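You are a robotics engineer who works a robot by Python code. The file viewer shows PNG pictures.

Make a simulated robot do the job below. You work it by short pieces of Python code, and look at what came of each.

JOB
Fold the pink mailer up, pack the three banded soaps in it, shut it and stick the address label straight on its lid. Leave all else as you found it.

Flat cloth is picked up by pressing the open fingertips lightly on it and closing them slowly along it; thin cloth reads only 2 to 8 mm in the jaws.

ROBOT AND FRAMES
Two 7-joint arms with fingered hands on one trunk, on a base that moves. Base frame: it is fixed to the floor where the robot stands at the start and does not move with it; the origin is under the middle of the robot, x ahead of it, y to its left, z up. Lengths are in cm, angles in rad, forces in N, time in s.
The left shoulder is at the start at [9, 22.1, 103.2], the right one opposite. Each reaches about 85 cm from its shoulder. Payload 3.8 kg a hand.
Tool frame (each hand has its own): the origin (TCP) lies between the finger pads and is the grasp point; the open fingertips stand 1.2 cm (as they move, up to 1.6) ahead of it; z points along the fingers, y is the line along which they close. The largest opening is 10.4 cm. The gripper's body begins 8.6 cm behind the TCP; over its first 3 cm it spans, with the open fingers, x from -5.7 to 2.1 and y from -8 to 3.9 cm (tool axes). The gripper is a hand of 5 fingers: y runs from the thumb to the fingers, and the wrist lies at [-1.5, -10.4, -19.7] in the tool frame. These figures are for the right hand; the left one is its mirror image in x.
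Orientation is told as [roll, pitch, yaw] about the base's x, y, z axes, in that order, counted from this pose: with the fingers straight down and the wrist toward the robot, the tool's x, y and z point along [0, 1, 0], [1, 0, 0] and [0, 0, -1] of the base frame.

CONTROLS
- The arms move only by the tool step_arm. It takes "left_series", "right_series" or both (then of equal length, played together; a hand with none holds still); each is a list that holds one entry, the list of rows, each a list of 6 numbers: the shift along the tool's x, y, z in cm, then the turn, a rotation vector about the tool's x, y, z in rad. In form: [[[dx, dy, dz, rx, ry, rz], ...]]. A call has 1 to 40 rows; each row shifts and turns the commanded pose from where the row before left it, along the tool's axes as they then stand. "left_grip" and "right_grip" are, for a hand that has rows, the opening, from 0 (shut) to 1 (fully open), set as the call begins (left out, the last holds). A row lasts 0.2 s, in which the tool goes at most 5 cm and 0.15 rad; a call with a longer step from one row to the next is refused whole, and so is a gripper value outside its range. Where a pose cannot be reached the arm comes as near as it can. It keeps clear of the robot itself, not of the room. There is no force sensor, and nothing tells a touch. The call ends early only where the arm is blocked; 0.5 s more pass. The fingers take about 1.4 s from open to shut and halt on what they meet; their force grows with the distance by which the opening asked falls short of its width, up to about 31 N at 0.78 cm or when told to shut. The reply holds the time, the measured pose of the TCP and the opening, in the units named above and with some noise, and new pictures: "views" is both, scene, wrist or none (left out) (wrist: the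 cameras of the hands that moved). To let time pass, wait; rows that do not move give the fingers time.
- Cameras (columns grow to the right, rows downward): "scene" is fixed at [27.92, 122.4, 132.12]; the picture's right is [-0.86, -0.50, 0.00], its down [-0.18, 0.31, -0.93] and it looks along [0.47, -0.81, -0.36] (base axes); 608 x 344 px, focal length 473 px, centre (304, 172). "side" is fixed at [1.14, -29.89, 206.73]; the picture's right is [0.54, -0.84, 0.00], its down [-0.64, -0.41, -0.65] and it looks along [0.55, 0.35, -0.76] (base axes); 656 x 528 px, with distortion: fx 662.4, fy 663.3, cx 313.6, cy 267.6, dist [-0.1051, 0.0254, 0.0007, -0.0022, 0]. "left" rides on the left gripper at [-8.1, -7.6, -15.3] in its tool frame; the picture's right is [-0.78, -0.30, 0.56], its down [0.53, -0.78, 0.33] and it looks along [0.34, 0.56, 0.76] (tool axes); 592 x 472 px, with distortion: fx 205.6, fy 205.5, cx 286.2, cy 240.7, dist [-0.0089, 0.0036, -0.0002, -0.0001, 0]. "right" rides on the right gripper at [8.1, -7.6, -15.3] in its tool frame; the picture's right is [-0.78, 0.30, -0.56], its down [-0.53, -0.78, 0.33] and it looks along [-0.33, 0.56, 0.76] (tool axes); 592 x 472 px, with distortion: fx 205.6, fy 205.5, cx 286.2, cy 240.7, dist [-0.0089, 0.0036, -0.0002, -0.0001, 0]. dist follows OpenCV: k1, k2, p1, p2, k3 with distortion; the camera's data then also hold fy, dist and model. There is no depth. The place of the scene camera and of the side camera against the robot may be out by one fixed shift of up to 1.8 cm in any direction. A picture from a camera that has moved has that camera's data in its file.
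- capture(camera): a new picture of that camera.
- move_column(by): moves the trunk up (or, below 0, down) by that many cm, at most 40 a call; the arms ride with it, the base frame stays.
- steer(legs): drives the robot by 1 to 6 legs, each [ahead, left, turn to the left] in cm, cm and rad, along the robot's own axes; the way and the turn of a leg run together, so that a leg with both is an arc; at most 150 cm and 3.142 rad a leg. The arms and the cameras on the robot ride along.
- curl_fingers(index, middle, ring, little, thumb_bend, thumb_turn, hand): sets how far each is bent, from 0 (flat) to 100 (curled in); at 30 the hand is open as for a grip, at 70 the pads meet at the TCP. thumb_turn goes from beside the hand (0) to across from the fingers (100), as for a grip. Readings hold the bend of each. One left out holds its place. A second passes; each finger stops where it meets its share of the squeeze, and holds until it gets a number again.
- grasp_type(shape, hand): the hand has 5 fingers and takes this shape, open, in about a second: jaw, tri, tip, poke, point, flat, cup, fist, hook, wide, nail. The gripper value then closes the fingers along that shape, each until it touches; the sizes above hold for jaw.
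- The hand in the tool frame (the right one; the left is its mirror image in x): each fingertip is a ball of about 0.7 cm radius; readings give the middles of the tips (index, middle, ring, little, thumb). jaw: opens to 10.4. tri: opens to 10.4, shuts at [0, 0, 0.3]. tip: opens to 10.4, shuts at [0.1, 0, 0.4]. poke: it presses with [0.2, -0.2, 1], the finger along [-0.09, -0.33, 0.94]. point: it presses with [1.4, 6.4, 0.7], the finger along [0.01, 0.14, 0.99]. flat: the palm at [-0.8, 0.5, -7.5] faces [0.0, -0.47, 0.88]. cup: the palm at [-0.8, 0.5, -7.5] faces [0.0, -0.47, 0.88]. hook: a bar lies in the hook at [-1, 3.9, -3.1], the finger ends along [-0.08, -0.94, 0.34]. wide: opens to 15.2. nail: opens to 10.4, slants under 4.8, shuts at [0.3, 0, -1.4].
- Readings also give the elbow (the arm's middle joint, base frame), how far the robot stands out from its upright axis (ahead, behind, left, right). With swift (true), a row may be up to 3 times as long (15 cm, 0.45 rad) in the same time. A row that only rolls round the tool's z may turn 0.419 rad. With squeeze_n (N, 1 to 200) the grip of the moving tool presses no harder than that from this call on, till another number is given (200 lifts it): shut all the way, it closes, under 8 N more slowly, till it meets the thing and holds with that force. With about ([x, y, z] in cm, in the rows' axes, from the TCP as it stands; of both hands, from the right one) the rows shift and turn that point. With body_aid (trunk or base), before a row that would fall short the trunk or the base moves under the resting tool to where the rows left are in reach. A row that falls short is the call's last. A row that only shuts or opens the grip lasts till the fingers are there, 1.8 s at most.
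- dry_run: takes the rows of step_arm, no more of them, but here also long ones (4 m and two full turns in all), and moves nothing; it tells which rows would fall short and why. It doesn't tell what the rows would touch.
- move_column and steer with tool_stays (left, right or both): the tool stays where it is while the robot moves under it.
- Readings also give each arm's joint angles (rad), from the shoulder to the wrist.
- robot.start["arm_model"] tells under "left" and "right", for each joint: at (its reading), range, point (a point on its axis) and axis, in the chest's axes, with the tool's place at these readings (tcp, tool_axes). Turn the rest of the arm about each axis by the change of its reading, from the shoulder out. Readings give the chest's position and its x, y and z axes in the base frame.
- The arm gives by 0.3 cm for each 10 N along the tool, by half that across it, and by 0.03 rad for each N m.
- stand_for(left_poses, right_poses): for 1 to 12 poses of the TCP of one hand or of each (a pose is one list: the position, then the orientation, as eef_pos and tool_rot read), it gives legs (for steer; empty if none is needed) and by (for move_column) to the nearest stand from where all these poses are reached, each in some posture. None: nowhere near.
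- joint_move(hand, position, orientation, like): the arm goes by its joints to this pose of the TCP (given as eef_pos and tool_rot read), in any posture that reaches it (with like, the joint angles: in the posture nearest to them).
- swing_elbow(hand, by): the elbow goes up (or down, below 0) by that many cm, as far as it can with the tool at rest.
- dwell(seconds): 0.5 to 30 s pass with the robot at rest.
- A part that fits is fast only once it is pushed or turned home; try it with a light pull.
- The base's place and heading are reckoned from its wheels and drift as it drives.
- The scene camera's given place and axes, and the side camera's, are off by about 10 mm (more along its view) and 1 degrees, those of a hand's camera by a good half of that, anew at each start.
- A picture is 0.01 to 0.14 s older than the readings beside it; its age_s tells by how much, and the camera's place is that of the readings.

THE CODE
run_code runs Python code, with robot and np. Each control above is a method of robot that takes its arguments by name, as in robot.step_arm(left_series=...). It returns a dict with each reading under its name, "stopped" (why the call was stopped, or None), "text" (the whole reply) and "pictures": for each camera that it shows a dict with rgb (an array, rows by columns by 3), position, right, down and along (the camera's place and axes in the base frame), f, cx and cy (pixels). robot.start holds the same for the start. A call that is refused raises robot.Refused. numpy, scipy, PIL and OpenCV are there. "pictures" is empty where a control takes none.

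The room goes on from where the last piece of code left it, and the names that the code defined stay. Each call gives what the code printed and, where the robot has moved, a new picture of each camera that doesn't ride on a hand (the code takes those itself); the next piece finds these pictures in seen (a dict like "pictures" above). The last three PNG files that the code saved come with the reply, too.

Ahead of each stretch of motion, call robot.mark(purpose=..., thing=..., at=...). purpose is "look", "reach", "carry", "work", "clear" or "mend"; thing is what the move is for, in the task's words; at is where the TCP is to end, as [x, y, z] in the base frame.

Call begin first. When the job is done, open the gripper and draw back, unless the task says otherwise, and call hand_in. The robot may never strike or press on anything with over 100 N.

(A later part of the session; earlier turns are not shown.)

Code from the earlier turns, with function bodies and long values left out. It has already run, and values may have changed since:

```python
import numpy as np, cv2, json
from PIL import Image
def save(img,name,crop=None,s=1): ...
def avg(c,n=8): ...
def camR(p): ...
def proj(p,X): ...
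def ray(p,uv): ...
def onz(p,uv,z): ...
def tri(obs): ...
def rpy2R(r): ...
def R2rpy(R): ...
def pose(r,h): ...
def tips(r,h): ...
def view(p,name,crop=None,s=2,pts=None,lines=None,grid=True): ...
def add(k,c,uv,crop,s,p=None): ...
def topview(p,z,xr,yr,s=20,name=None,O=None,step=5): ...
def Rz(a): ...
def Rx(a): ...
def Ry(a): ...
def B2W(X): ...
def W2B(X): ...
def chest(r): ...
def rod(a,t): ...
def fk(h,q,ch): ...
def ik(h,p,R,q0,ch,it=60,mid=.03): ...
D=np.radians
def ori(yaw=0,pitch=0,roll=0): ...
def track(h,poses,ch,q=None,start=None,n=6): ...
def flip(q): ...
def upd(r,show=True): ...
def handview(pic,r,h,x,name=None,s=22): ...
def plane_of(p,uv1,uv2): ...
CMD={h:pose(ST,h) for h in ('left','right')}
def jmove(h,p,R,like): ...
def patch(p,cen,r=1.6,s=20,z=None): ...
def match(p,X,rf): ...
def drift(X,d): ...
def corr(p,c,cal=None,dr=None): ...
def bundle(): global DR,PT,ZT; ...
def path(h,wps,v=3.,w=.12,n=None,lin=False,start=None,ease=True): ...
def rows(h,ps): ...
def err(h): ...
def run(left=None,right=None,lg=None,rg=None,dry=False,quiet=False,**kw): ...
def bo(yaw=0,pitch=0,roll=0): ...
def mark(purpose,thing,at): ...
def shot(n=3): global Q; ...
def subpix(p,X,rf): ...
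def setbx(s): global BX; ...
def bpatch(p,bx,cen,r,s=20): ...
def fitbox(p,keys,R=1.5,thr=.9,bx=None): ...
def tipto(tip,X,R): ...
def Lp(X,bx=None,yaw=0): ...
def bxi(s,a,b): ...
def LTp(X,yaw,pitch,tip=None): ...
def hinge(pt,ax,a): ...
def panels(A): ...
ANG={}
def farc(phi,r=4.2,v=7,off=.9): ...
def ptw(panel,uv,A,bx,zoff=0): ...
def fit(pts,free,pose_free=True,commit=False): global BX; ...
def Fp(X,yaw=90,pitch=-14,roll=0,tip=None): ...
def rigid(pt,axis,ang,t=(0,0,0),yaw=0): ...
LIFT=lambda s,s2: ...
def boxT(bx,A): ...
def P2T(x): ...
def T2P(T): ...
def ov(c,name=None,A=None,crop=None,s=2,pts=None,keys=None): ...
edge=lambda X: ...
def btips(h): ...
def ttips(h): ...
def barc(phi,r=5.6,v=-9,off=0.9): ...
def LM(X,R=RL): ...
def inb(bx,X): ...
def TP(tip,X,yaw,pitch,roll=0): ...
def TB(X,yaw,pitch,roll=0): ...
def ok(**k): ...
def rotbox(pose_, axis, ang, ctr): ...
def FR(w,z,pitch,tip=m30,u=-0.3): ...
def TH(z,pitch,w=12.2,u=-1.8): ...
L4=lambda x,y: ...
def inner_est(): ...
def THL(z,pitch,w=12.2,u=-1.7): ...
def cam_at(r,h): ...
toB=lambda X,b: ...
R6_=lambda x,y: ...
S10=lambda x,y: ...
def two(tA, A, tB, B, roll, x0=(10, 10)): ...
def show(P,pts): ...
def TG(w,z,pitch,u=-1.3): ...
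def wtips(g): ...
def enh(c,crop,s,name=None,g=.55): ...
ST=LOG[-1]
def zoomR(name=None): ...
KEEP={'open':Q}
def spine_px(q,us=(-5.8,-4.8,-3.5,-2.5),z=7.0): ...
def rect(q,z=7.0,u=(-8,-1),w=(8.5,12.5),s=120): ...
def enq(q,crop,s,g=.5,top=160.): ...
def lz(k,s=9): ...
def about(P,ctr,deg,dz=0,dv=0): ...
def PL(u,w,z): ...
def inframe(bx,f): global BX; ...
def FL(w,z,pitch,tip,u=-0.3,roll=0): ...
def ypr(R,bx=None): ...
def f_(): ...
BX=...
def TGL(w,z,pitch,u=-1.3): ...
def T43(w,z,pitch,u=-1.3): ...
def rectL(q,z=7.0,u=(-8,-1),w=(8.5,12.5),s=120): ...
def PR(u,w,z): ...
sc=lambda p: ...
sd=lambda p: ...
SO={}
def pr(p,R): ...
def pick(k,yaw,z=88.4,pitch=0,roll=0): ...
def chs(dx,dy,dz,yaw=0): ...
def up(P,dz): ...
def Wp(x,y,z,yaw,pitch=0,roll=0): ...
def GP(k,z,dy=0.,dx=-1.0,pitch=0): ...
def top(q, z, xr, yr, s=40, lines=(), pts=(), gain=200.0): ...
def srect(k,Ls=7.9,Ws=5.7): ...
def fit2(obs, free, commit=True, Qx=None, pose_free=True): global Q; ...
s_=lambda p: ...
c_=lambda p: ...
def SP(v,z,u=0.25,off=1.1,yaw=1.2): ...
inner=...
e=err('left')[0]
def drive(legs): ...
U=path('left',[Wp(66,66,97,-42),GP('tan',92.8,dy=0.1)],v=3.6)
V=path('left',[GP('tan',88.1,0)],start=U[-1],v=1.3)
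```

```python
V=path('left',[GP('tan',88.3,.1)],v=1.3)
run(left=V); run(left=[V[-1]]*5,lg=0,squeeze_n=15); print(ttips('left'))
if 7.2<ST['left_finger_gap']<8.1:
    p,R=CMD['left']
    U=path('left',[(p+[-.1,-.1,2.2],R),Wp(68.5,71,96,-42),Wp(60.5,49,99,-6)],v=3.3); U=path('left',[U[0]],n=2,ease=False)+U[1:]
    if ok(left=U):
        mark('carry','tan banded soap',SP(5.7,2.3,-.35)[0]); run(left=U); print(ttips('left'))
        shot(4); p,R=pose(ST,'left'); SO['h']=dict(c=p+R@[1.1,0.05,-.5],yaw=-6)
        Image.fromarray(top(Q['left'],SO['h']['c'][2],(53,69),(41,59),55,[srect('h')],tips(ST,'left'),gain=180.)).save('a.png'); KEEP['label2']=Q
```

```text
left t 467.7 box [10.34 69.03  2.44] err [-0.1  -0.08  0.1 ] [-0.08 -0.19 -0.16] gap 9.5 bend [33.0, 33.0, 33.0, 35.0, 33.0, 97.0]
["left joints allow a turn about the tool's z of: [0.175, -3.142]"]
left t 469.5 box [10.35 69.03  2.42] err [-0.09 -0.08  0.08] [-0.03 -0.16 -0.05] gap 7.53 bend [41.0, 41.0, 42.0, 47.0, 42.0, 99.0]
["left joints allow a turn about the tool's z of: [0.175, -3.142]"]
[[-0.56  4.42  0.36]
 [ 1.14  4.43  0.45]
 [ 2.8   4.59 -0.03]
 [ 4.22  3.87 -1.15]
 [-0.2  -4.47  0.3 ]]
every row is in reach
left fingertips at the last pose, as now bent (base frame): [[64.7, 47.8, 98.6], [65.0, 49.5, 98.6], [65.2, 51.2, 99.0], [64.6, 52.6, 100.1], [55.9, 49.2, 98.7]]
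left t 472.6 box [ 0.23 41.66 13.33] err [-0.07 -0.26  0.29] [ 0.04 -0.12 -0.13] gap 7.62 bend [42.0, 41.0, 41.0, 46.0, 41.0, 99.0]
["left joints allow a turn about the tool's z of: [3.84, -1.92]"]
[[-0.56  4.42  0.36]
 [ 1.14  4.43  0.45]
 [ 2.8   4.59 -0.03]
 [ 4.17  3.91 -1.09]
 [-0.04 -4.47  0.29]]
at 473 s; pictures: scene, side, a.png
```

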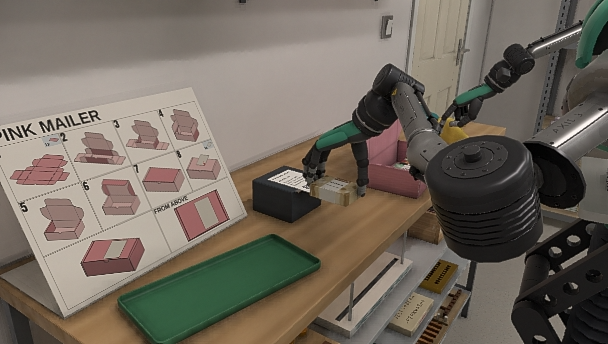

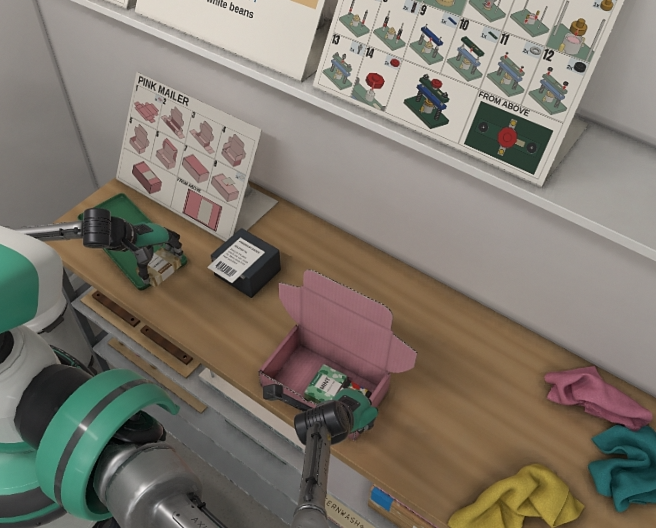

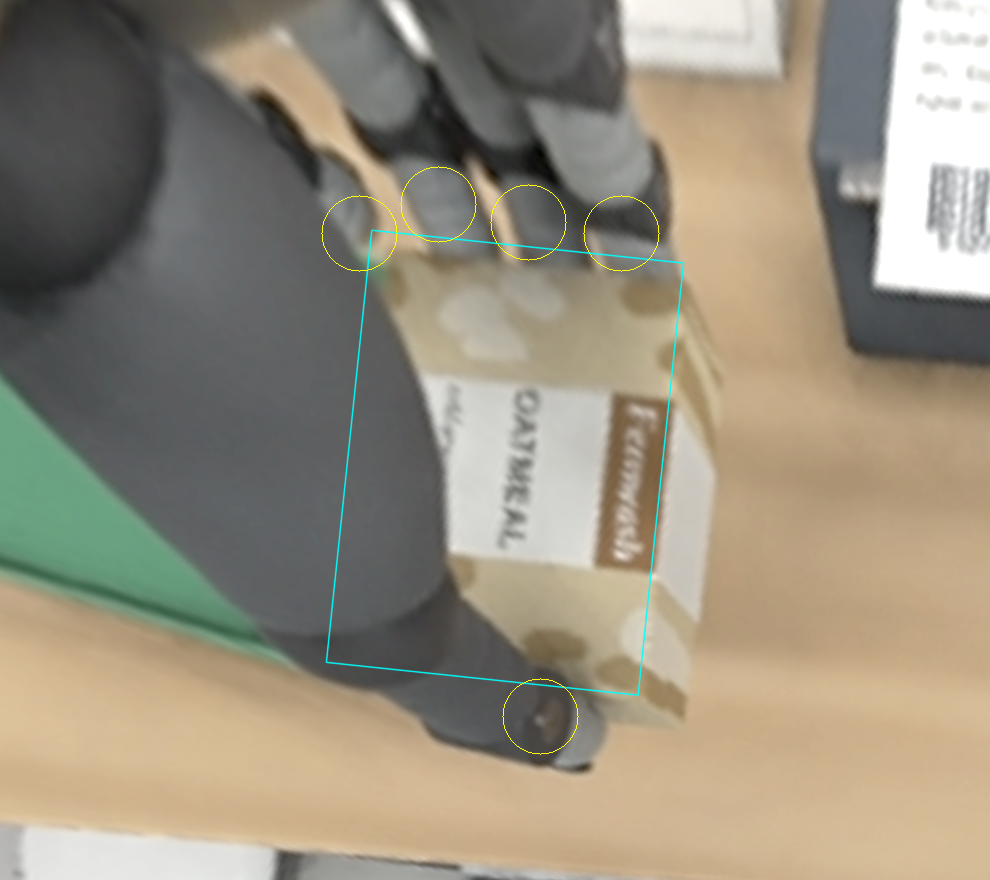

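```python
drive([[-2.3,-26.8,0.006]])
for h in CMD: CMD[h]=pose(ST,h)
U=path('left',[SP(8.5,11.6,-1.0,off=1.05,yaw=-1.5),SP(5.75,9.6,-.45,off=1.05,yaw=-1)],v=2.4)
print(W2B(CMD['left'][0]))
if ok(left=U):
    run(left=U); print(btips('left'))
    shot(5); p,R=pose(ST,'left'); SO['h']=dict(c=p+R@[1.05,-.1,-.5],yaw=np.degrees(BX['th']))
    Image.fromarray(top(Q['left'],88.8,(51,69),(-6,20),45,[inner,srect('h')],gain=160.)).save('b.png'); Image.fromarray(top(Q['left'],92.85,(51,69),(-6,20),45,[inner,srect('h')],tips(ST,'left'),gain=160.)).save('a.png'); ov('right','c.png',keys=['floor','f','b','iR','iL'])
```

```text
left [-0.11  0.27  0.02] [-0.18 -0.04 -0.36]
right [-0.24  0.33 -0.06] [-0.06 -0.   -0.28]
[13.12  7.39  0.  ] 475.0
[-1.9  15.68 13.06]
every row is in reach
left fingertips at the last pose, as now bent (base frame): [[63.8, 10.9, 95.2], [64.0, 12.6, 95.2], [64.0, 14.3, 95.5], [63.6, 15.7, 96.8], [55.0, 11.6, 95.3]]
left t 476.6 box [-0.53  4.56  9.72] err [-0.08 -0.14  0.12] [ 0.23 -0.01 -0.14] gap 7.47 bend [41.0, 41.0, 41.0, 46.0, 42.0, 99.0]
["left joints allow a turn about the tool's z of: [3.84, -1.92]"]
[[ 3.88  3.91  9.36]
 [ 3.99  5.49  9.4 ]
 [ 4.01  7.26  9.76]
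 [ 3.63  8.58 10.93]
 [-5.11  4.68  9.38]]
at 477 s; pictures: scene, side, b.png, a.png, c.png
```

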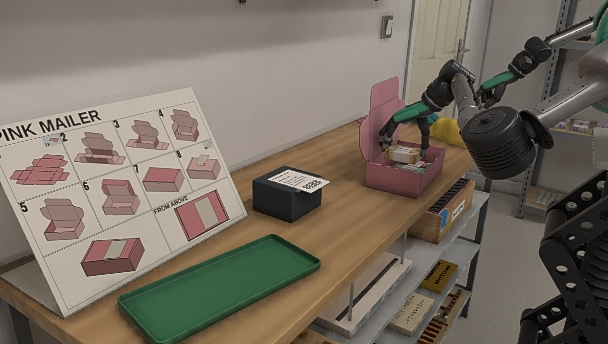

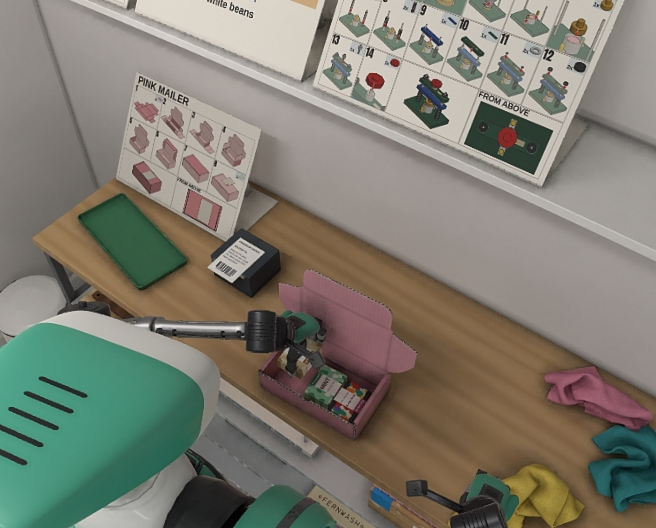

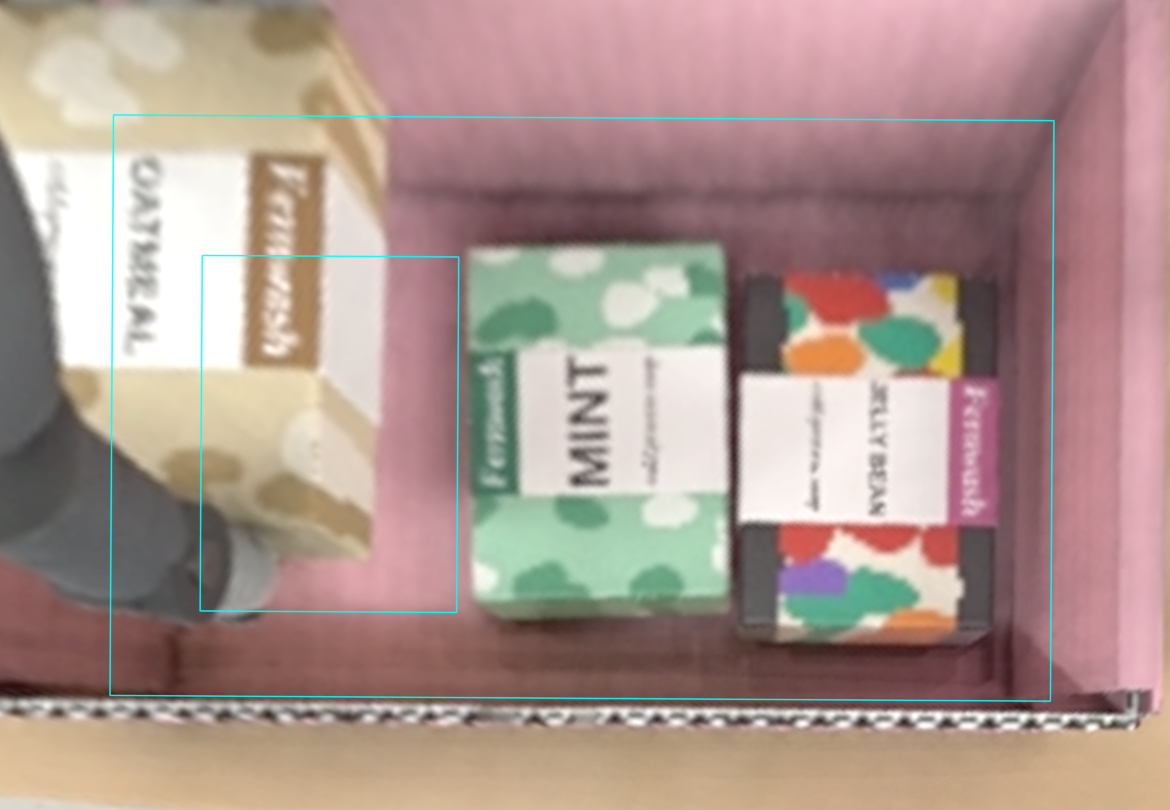

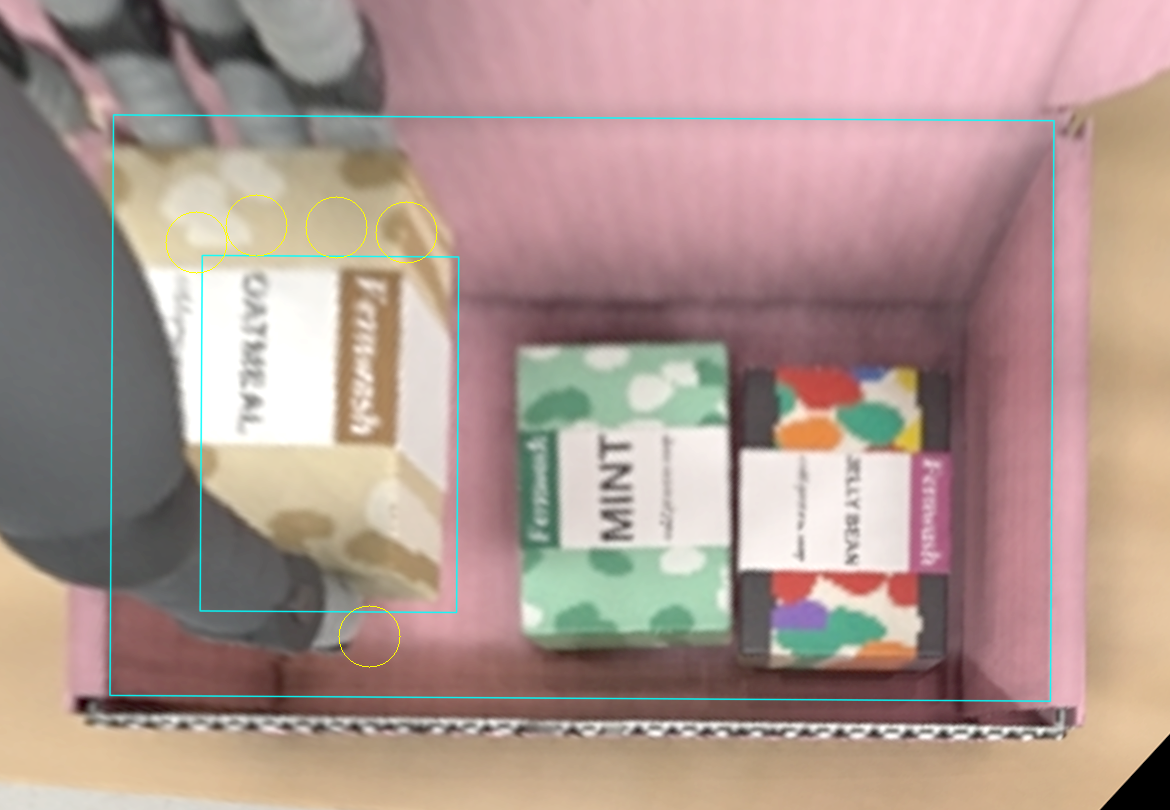

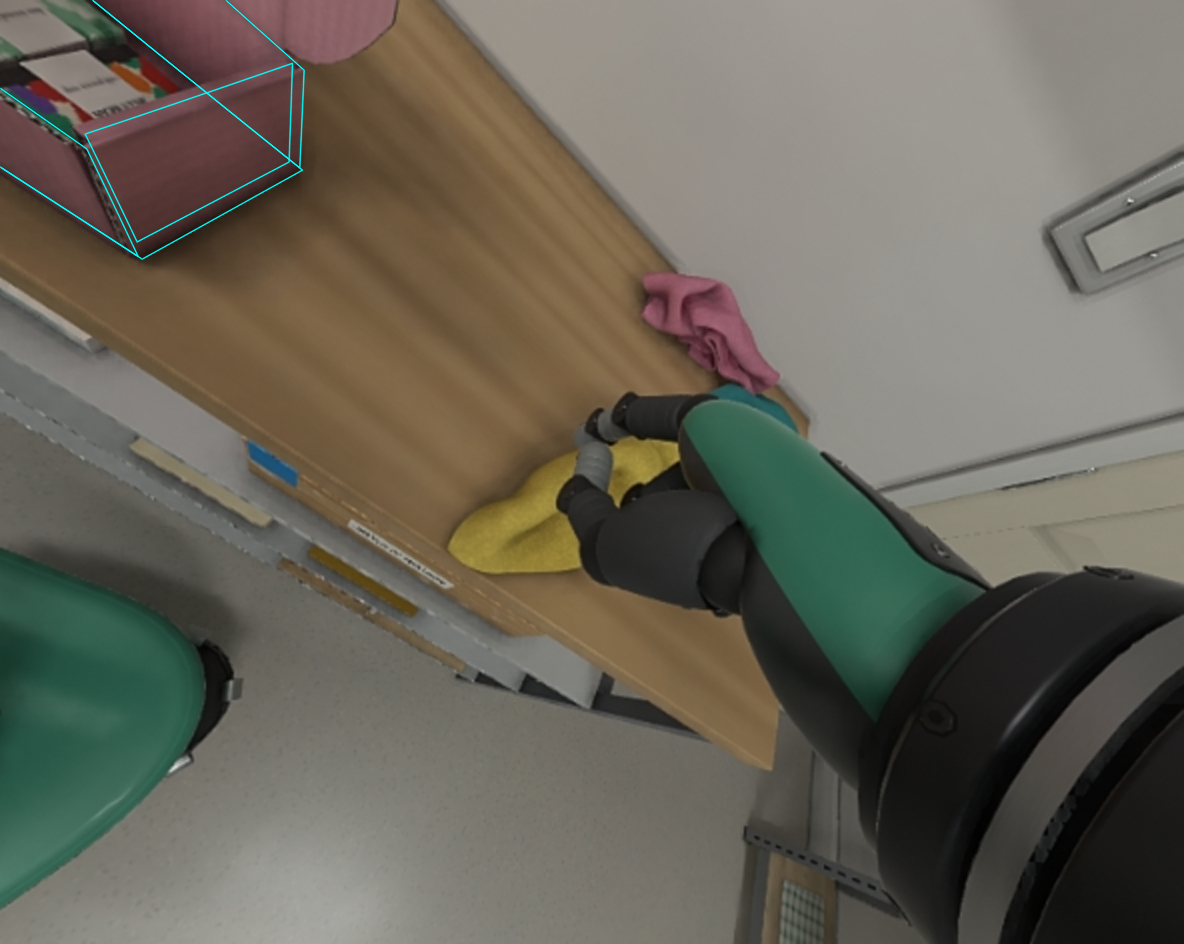

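```python
S3=lambda z,u=-.45: SP(5.95,z,u,off=1.05,yaw=.8)
V=path('left',[S3(7.3),S3(3.6),S3(2.15)],v=1.3)
run(left=V); print(btips('left'))
e=err('left')[0]
if e[2]<.55:
    mark('clear','tan banded soap',V[-1][0]); run(left=[V[-1]]*4,lg=0.56); print(ttips('left'),btips('left'))
shot(4); ov('left','a.png',keys=['floor','f','b','iR','iL']); Image.fromarray(view(Q['scene'],None,(340,50,480,205),7)).save('b.png')
print({k:np.round(v[:,:2],2).tolist() for k,v in panels({}).items() if k in('dL','tuck','lid','f','b')})
```

```text
left t 478.4 box [-0.52  4.8   2.39] err [-0.07 -0.1   0.24] [ 0.12 -0.06 -0.05] gap 7.44 bend [41.0, 41.0, 41.0, 46.0, 42.0, 99.0]
["left joints allow a turn about the tool's z of: [3.665, -1.047]"]
[[ 3.9   4.3   2.03]
 [ 3.96  5.88  2.08]
 [ 3.93  7.65  2.43]
 [ 3.5   8.96  3.59]
 [-5.1   4.77  2.05]]
left t 480.1 box [-0.54  4.8   2.11] err [-0.09 -0.1  -0.04] [ 0.11  0.17 -0.05] gap 8.35 bend [38.0, 37.0, 37.0, 38.0, 38.0, 98.0]
["left joints allow a turn about the tool's z of: [3.665, -1.047]"]
[[-0.6   4.9   0.42]
 [ 1.1   4.89  0.45]
 [ 2.83  5.06 -0.1 ]
 [ 4.31  5.   -1.48]
 [-0.03 -5.1   0.27]] [[ 4.36  4.26  1.67]
 [ 4.33  5.96  1.65]
 [ 4.48  7.69  2.2 ]
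 [ 4.41  9.17  3.58]
 [-5.64  4.7   1.86]]
{'f': [[-6.6, -11.0], [-13.1, -11.0], [-13.1, -1.1], [-12.05, 0.0], [-13.1, 1.1], [-13.1, 11.0], [-6.6, 11.0], [-6.6, -11.0]], 'b': [[6.6, -11.0], [13.1, -11.0], [13.1, 11.0], [6.6, 11.0], [6.6, -11.0]], 'lid': [[13.1, -10.3], [25.95, -10.3], [25.95, 10.3], [13.1, 10.3], [13.1, -10.3]], 'tuck': [[25.95, -9.7], [30.0, -9.7], [31.4, -9.1], [31.95, -7.8], [31.95, 7.8], [31.4, 9.1], [30.0, 9.7], [25.95, 9.7], [25.95, -9.7]], 'dL': [[13.3, 10.3], [13.9, 11.9], [15.5, 13.7], [18.85, 15.8], [23.4, 15.8], [25.2, 10.3], [13.3, 10.3]]}
at 480 s; pictures: scene, side, a.png, b.png
```

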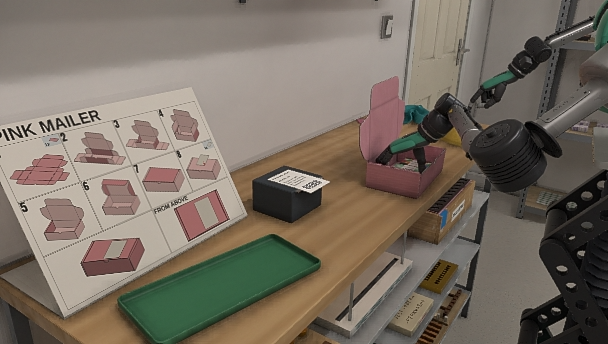

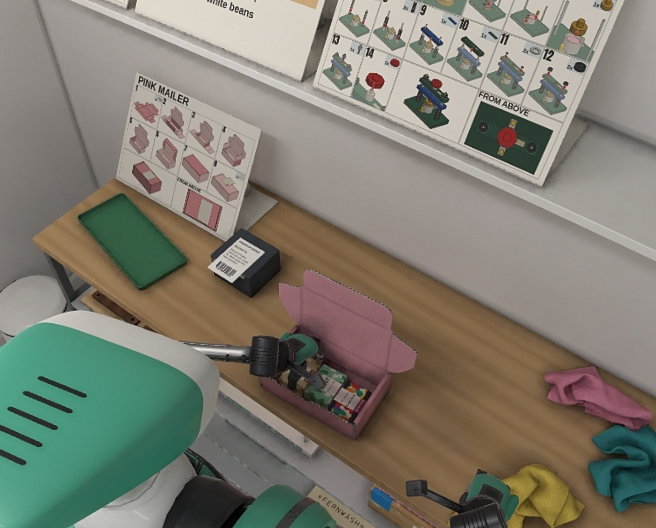

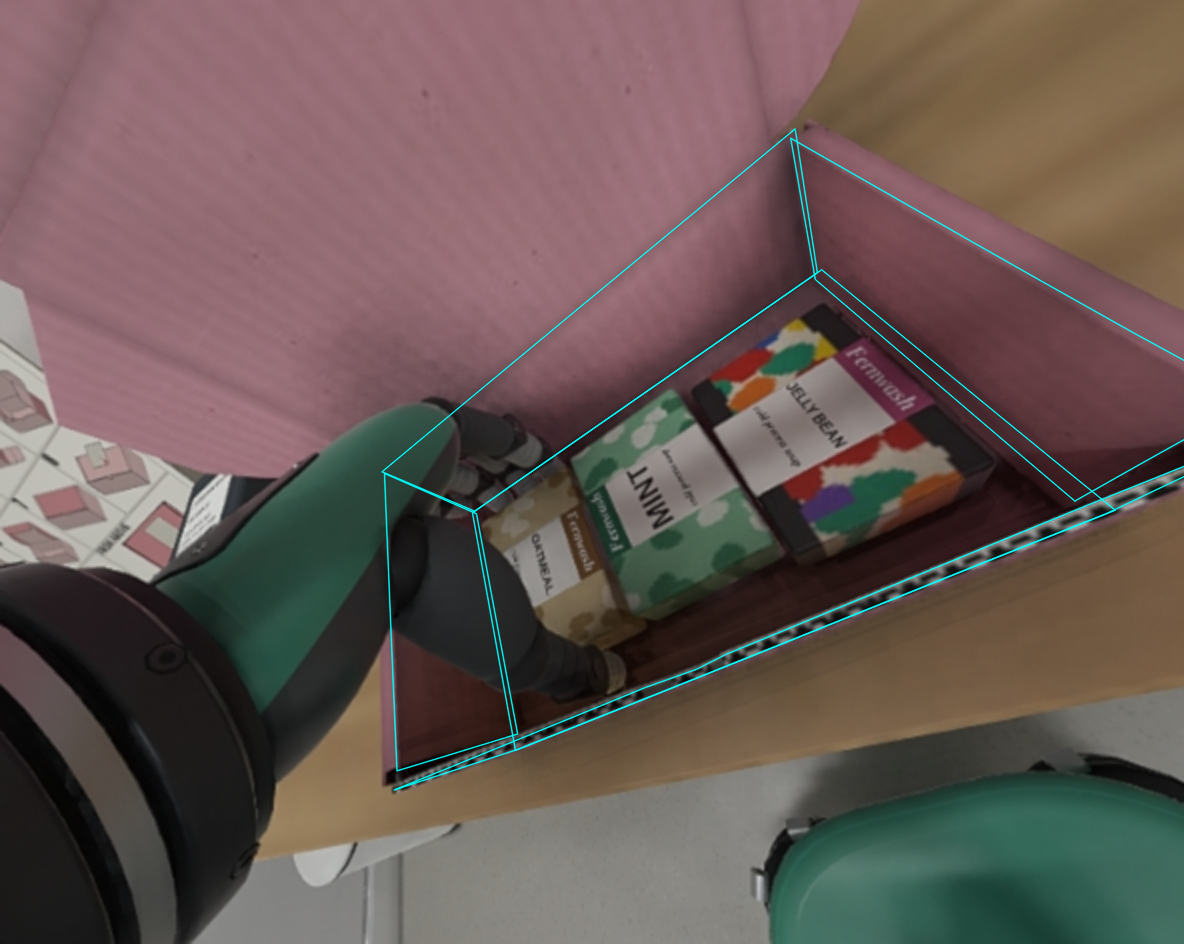

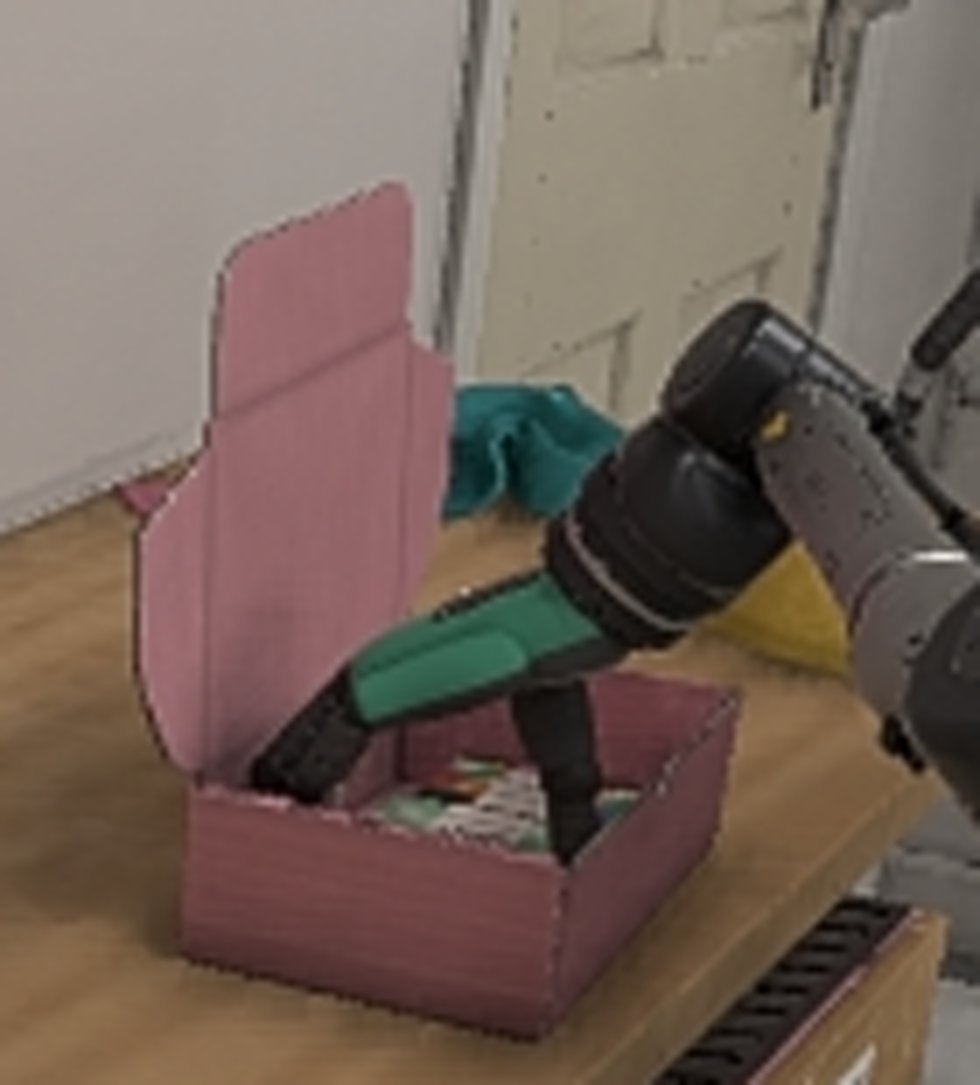

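```python
ptL=np.array([-1.44,6.45,-.06]); ptR=np.array([1.44,6.45,-.06]); PT_={'left':ptL,'right':ptR}; SG={'left':1,'right':-1}
def FP(h,u,w,z,yaw=90,pitch=-12,roll=0): s=SG[h]; return TP(PT_[h],[u,s*w,z],-s*yaw,pitch,-s*roll)
HU,HZ=6.7,6.65
def lidpt(e,s,f): # point at s along the lid, f in front of it; e = elevation of the lid
    a=D(e); return HU-s*np.cos(a)-f*np.sin(a),HZ+s*np.sin(a)-f*np.cos(a)
def FD(h,th,e=94,s=6.3,r=4.6,dl=0,**k):
    a=D(th); f=r*np.sin(a)-.85*np.cos(a)+dl; l=r*np.cos(a)+.85*np.sin(a); u,z=lidpt(e,s,f); return FP(h,u,10.3+l,z,**k)
L=path('left',[S3(4),S3(9.2,-.6),TB([-2.2,13,12.3],-20,0,0),TB([1,23,13],-58,-5,0),FP('left',7.2,19.8,13.6,82)],v=2.8,w=.13)
Rr=path('right',[FP('right',0,26,14,45,-6),FP('right',7.2,19.8,13.6,82)],n=len(L))
def chain(h,st):
    a=path(h,[FP(h,9,18,13.2,88),FP(h,8.7,15.2,13),FD(h,0),FD(h,20,dl=.8),FD(h,40,dl=.8),FD(h,60,dl=.5),FD(h,80,s=8),FD(h,97,s=9.3),FD(h,97,e=70,s=9.3),FD(h,97,e=40,s=9.3)],start=st,v=2.2)
    return a
print(len(L),ok(left=(L+chain('left',L[-1]))[:40],right=(Rr+chain('right',Rr[-1]))[:40]),len(L+chain('left',L[-1])))
for h,P_ in(('left',L),('right',Rr)):
    o=track(h,[P_[len(P_)//2],P_[-1],FP(h,8.7,15.2,13),FD(h,97,s=9.3),FD(h,97,e=40,s=9.3)],chest(ST),n=5); print(h,[(float(round(x[1],2)),x[0].round(2)) for x in o])
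```

```text
every row is in reach
left fingertips at the last pose, as now bent (base frame): [[57.4, 19.0, 94.3], [59.1, 18.9, 94.3], [60.8, 18.9, 94.7], [62.3, 19.2, 96.2], [58.0, 28.8, 92.3]]
right fingertips at the last pose, as now bent (base frame): [[56.4, -3.7, 94.9], [58.7, -11.8, 99.0], [60.2, -12.1, 99.5], [61.5, -12.3, 99.9], [56.1, -7.4, 96.9]]
16 True 29
left [(0.0, array([ 0.89,  1.16, -1.06,  2.06,  1.14, -0.89,  0.22])), (0.0, array([ 0.99,  0.76, -0.82,  1.05,  1.89, -1.41, -1.39])), (0.0, array([ 1.1 ,  0.53, -0.82,  0.78,  1.79, -1.52, -1.53])), (0.0, array([ 0.94,  0.73, -0.79,  1.34,  1.82, -1.4 , -1.21])), (0.0, array([ 0.66,  0.84, -0.74,  1.56,  1.8 , -1.26, -1.25]))]
right [(0.0, array([ 0.82,  1.55, -1.06,  1.91,  1.94, -0.67, -0.7 ])), (0.0, array([ 0.98,  0.81, -0.81,  1.06,  1.91, -1.41, -1.4 ])), (0.0, array([ 1.09,  0.58, -0.81,  0.8 ,  1.81, -1.52, -1.53])), (0.0, array([ 0.92,  0.77, -0.77,  1.36,  1.84, -1.4 , -1.22])), (0.0, array([ 0.63,  0.88, -0.7 ,  1.57,  1.81, -1.26, -1.26]))]
at 480 s; pictures: scene, side
```

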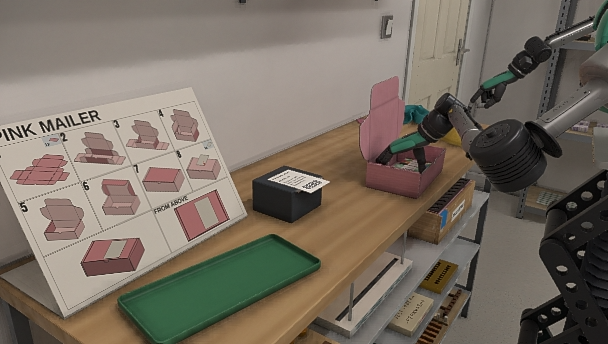

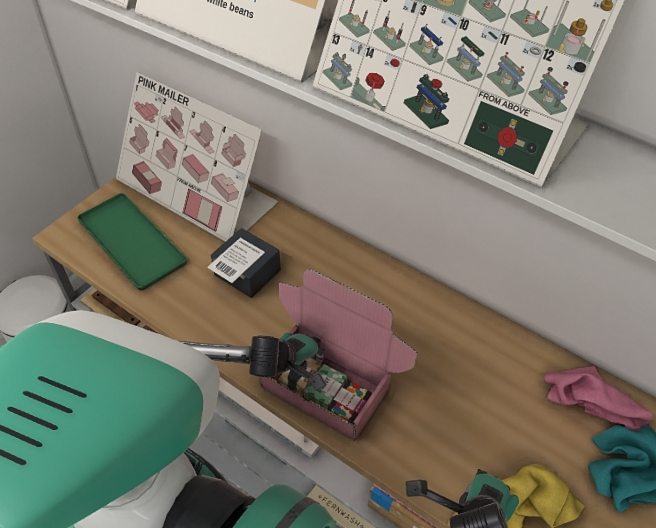

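```python
L=path('left',[S3(4,-.4),S3(9.2,-.6),TB([-2.6,13,12.3],-18,0,0),TB([-.3,23.5,13.2],-55,-5,0),FP('left',7.2,19.8,13.8,82)],v=2.6,w=.13)
Rr=path('right',[FP('right',0,26,14,45,-6),FP('right',7.2,19.8,13.8,82)],n=len(L))
if ok(left=L,right=Rr):
    mark('reach','dust flaps of the mailer',L[-1][0]); run(left=L,right=Rr)
    upd(robot.grasp_type(shape='point',hand='left')); print(ttips('left'),ttips('right'),btips('left'),btips('right'))
    shot(5); ov('side','a.png',keys=['floor','lid','dL','dR','tuck']); ov('left','b.png',keys=['floor','lid','dL','dR','tuck','f']); ov('right','c.png',keys=['floor','lid','dL','dR','tuck','f'])
```

```text
every row is in reach
left fingertips at the last pose, as now bent (base frame): [[67.8, 28.2, 99.1], [69.5, 28.4, 99.1], [71.2, 28.6, 99.5], [72.6, 29.1, 101.0], [67.1, 38.0, 97.1]]
right fingertips at the last pose, as now bent (base frame): [[67.0, -13.0, 99.6], [68.1, -21.3, 103.7], [69.5, -21.8, 104.2], [70.8, -22.2, 104.6], [66.1, -16.7, 101.6]]
left t 483.9 box [ 7.69 26.14 12.42] err [-0.06 -0.1   0.02] [-0.1   0.04  0.12] gap 8.35 bend [38.0, 37.0, 37.0, 38.0, 38.0, 98.0]
right t 483.9 box [  7.57 -26.31  12.28] err [-0.18 -0.08 -0.12] [ 0.03 -0.   -0.12] gap 9.63 bend [29.0, 100.0, 100.0, 100.0, 99.0, 87.0]
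["left joints allow a turn about the tool's z of: [0.698, -4.189]", "right joints allow a turn about the tool's z of: [4.189, -0.698]"]
[[-1.41  6.72 -0.24]
 [ 0.92 -0.67 -5.6 ]
 [ 2.53 -1.03 -5.76]
 [ 3.72 -0.96 -6.13]
 [-1.78  3.35 -2.71]] [[ 1.39  6.35 -0.01]
 [-0.91 -0.7  -5.68]
 [-2.38 -0.92 -6.17]
 [-3.79 -0.93 -6.73]
 [ 1.71  3.05 -2.7 ]] [[ 7.23 19.44 14.01]
 [ 8.34 28.04 17.71]
 [ 9.87 28.65 17.79]
 [11.05 28.83 18.17]
 [ 6.32 23.16 15.72]] [[  7.08 -19.91  13.55]
 [  8.2  -28.22  17.64]
 [  9.61 -28.75  18.08]
 [ 10.99 -29.07  18.62]
 [  6.22 -23.61  15.5 ]]
at 485 s; pictures: scene, side, a.png, b.png, c.png
```

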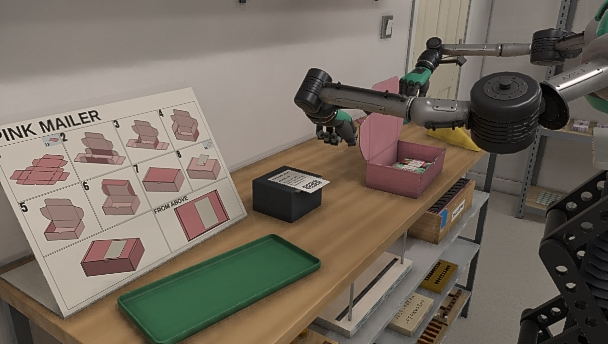

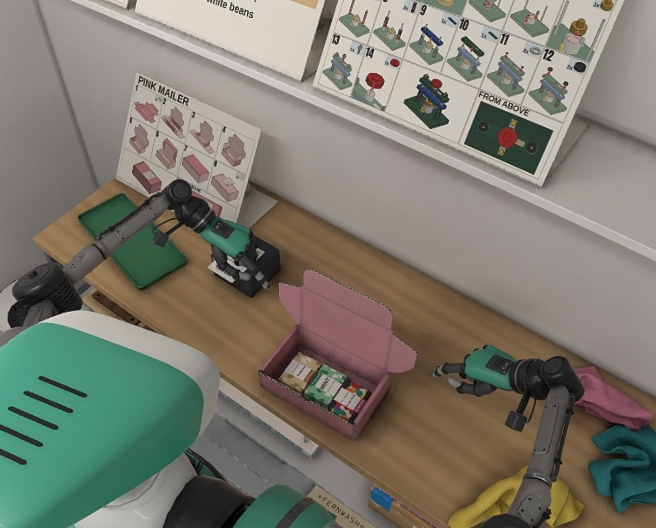

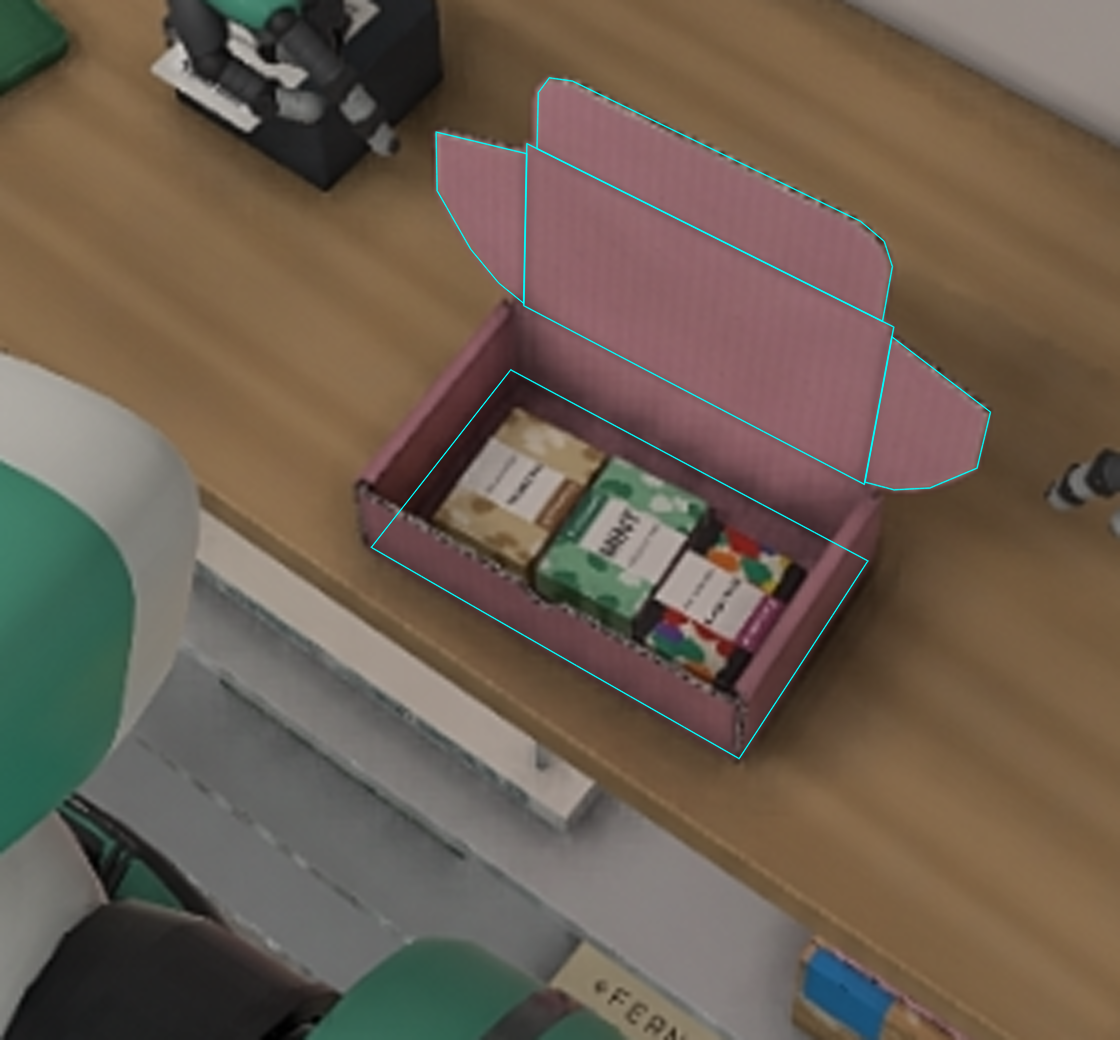

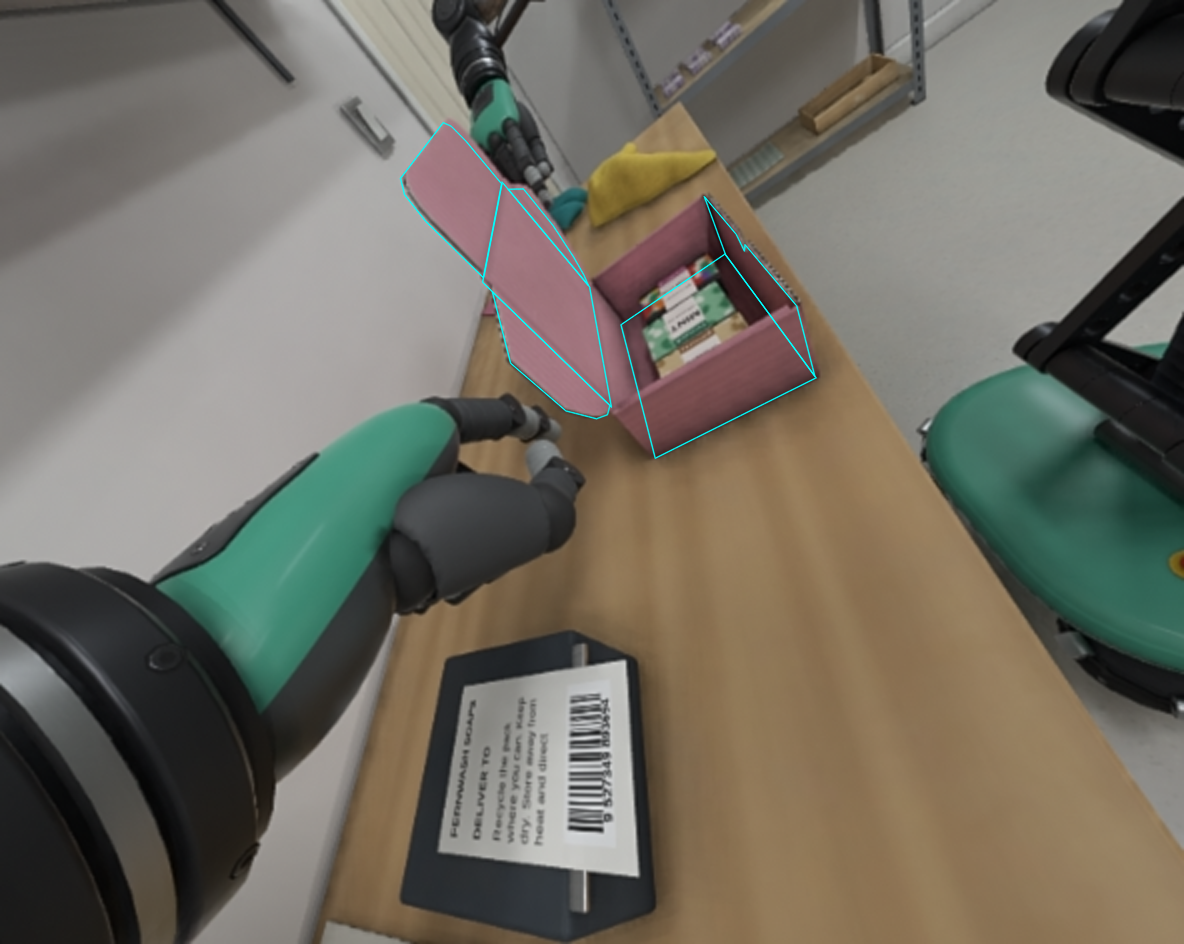

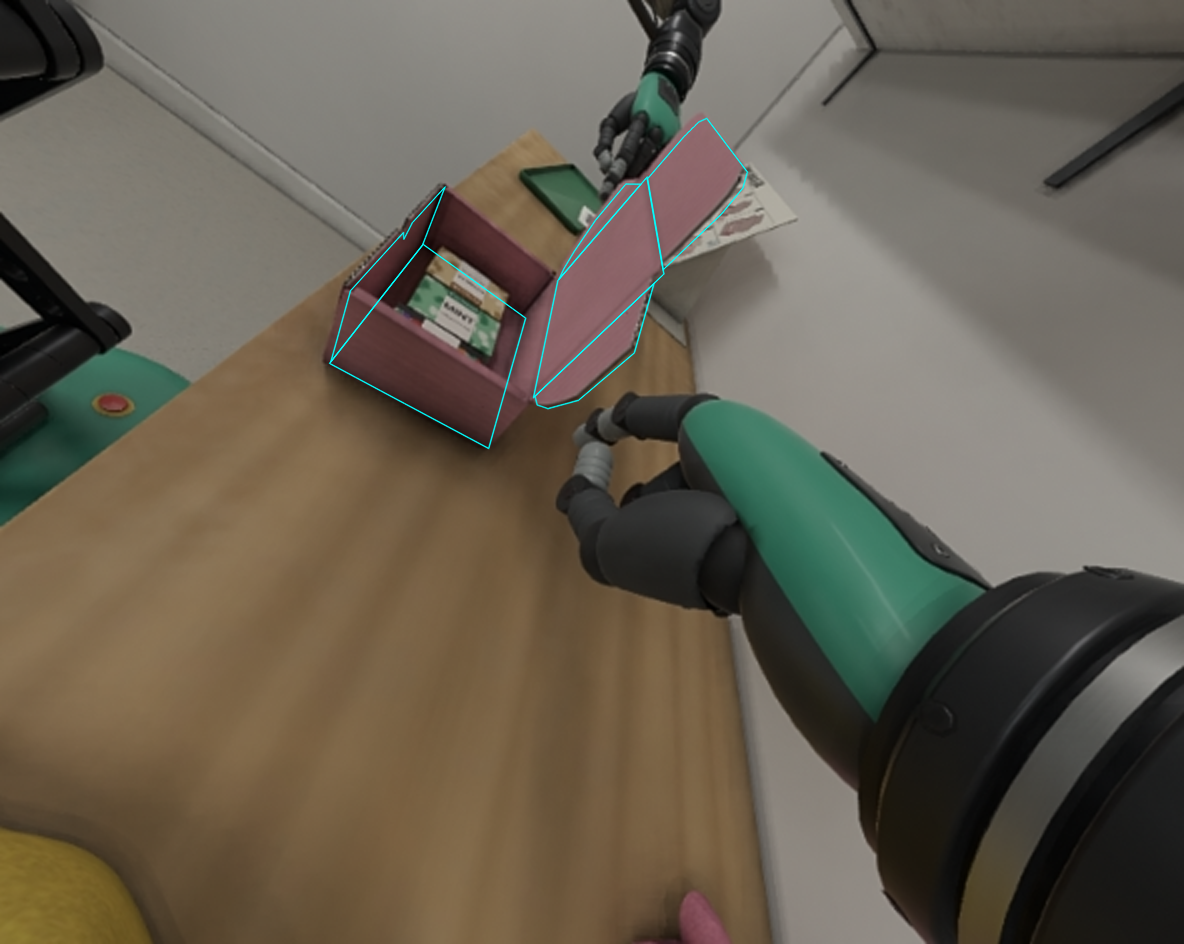

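```python
KEEP['label3']=Q
PT_['left']=np.array([-1.41,6.55,-.12]); PT_['right']=np.array([1.4,6.35,0.])
L=path('left',[FP('left',9.0,17.6,13.2,88),FP('left',8.6,15.2,13)],v=1.4)
Rr=path('right',[FP('right',9.0,17.6,13.2,88),FP('right',8.6,15.2,13),FD('right',0),FD('right',20,dl=.7),FD('right',40,dl=.7),FD('right',60,dl=.45)],v=1.1)
if ok(left=L,right=Rr):
    mark('work','right dust flap of the mailer',Rr[-1][0]); run(left=L,right=Rr); print(btips('left')[0],btips('right')[0])
    ANG.update(dR=58,lid=2)
    K_=['floor','lid','dL','dR','tuck']
    shot(4); ov('side','a.png',keys=K_); ov('left','b.png',keys=K_); ov('right','c.png',keys=K_)
```

```text
every row is in reach
left fingertips at the last pose, as now bent (base frame): [[68.6, 21.9, 99.1], [70.9, 30.3, 102.8], [72.5, 30.6, 103.1], [73.7, 30.7, 103.4], [68.2, 25.8, 100.9]]
right fingertips at the last pose, as now bent (base frame): [[62.9, -6.5, 99.1], [65.2, -14.5, 103.2], [66.7, -14.8, 103.6], [68.0, -15.0, 104.1], [62.6, -10.2, 101.1]]
left t 488.4 box [ 9.85 21.33 11.64] err [-0.16 -0.25  0.12] [ 0.31 -0.    0.11] gap 9.6 bend [29.0, 100.0, 100.0, 100.0, 98.0, 87.0]
right t 488.4 box [  4.59 -19.67  11.82] err [ 0.05 -0.12 -0.07] [-0.02  0.17 -0.35] gap 0.0 bend [28.0, 100.0, 100.0, 100.0, 99.0, 87.0]
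["left joints allow a turn about the tool's z of: [0.349, -3.84]", "right joints allow a turn about the tool's z of: [4.014, -1.745]"]
[ 8.46 15.12 12.94] [  3.24 -13.45  13.15]
at 488 s; pictures: scene, side, a.png, b.png, c.png
```

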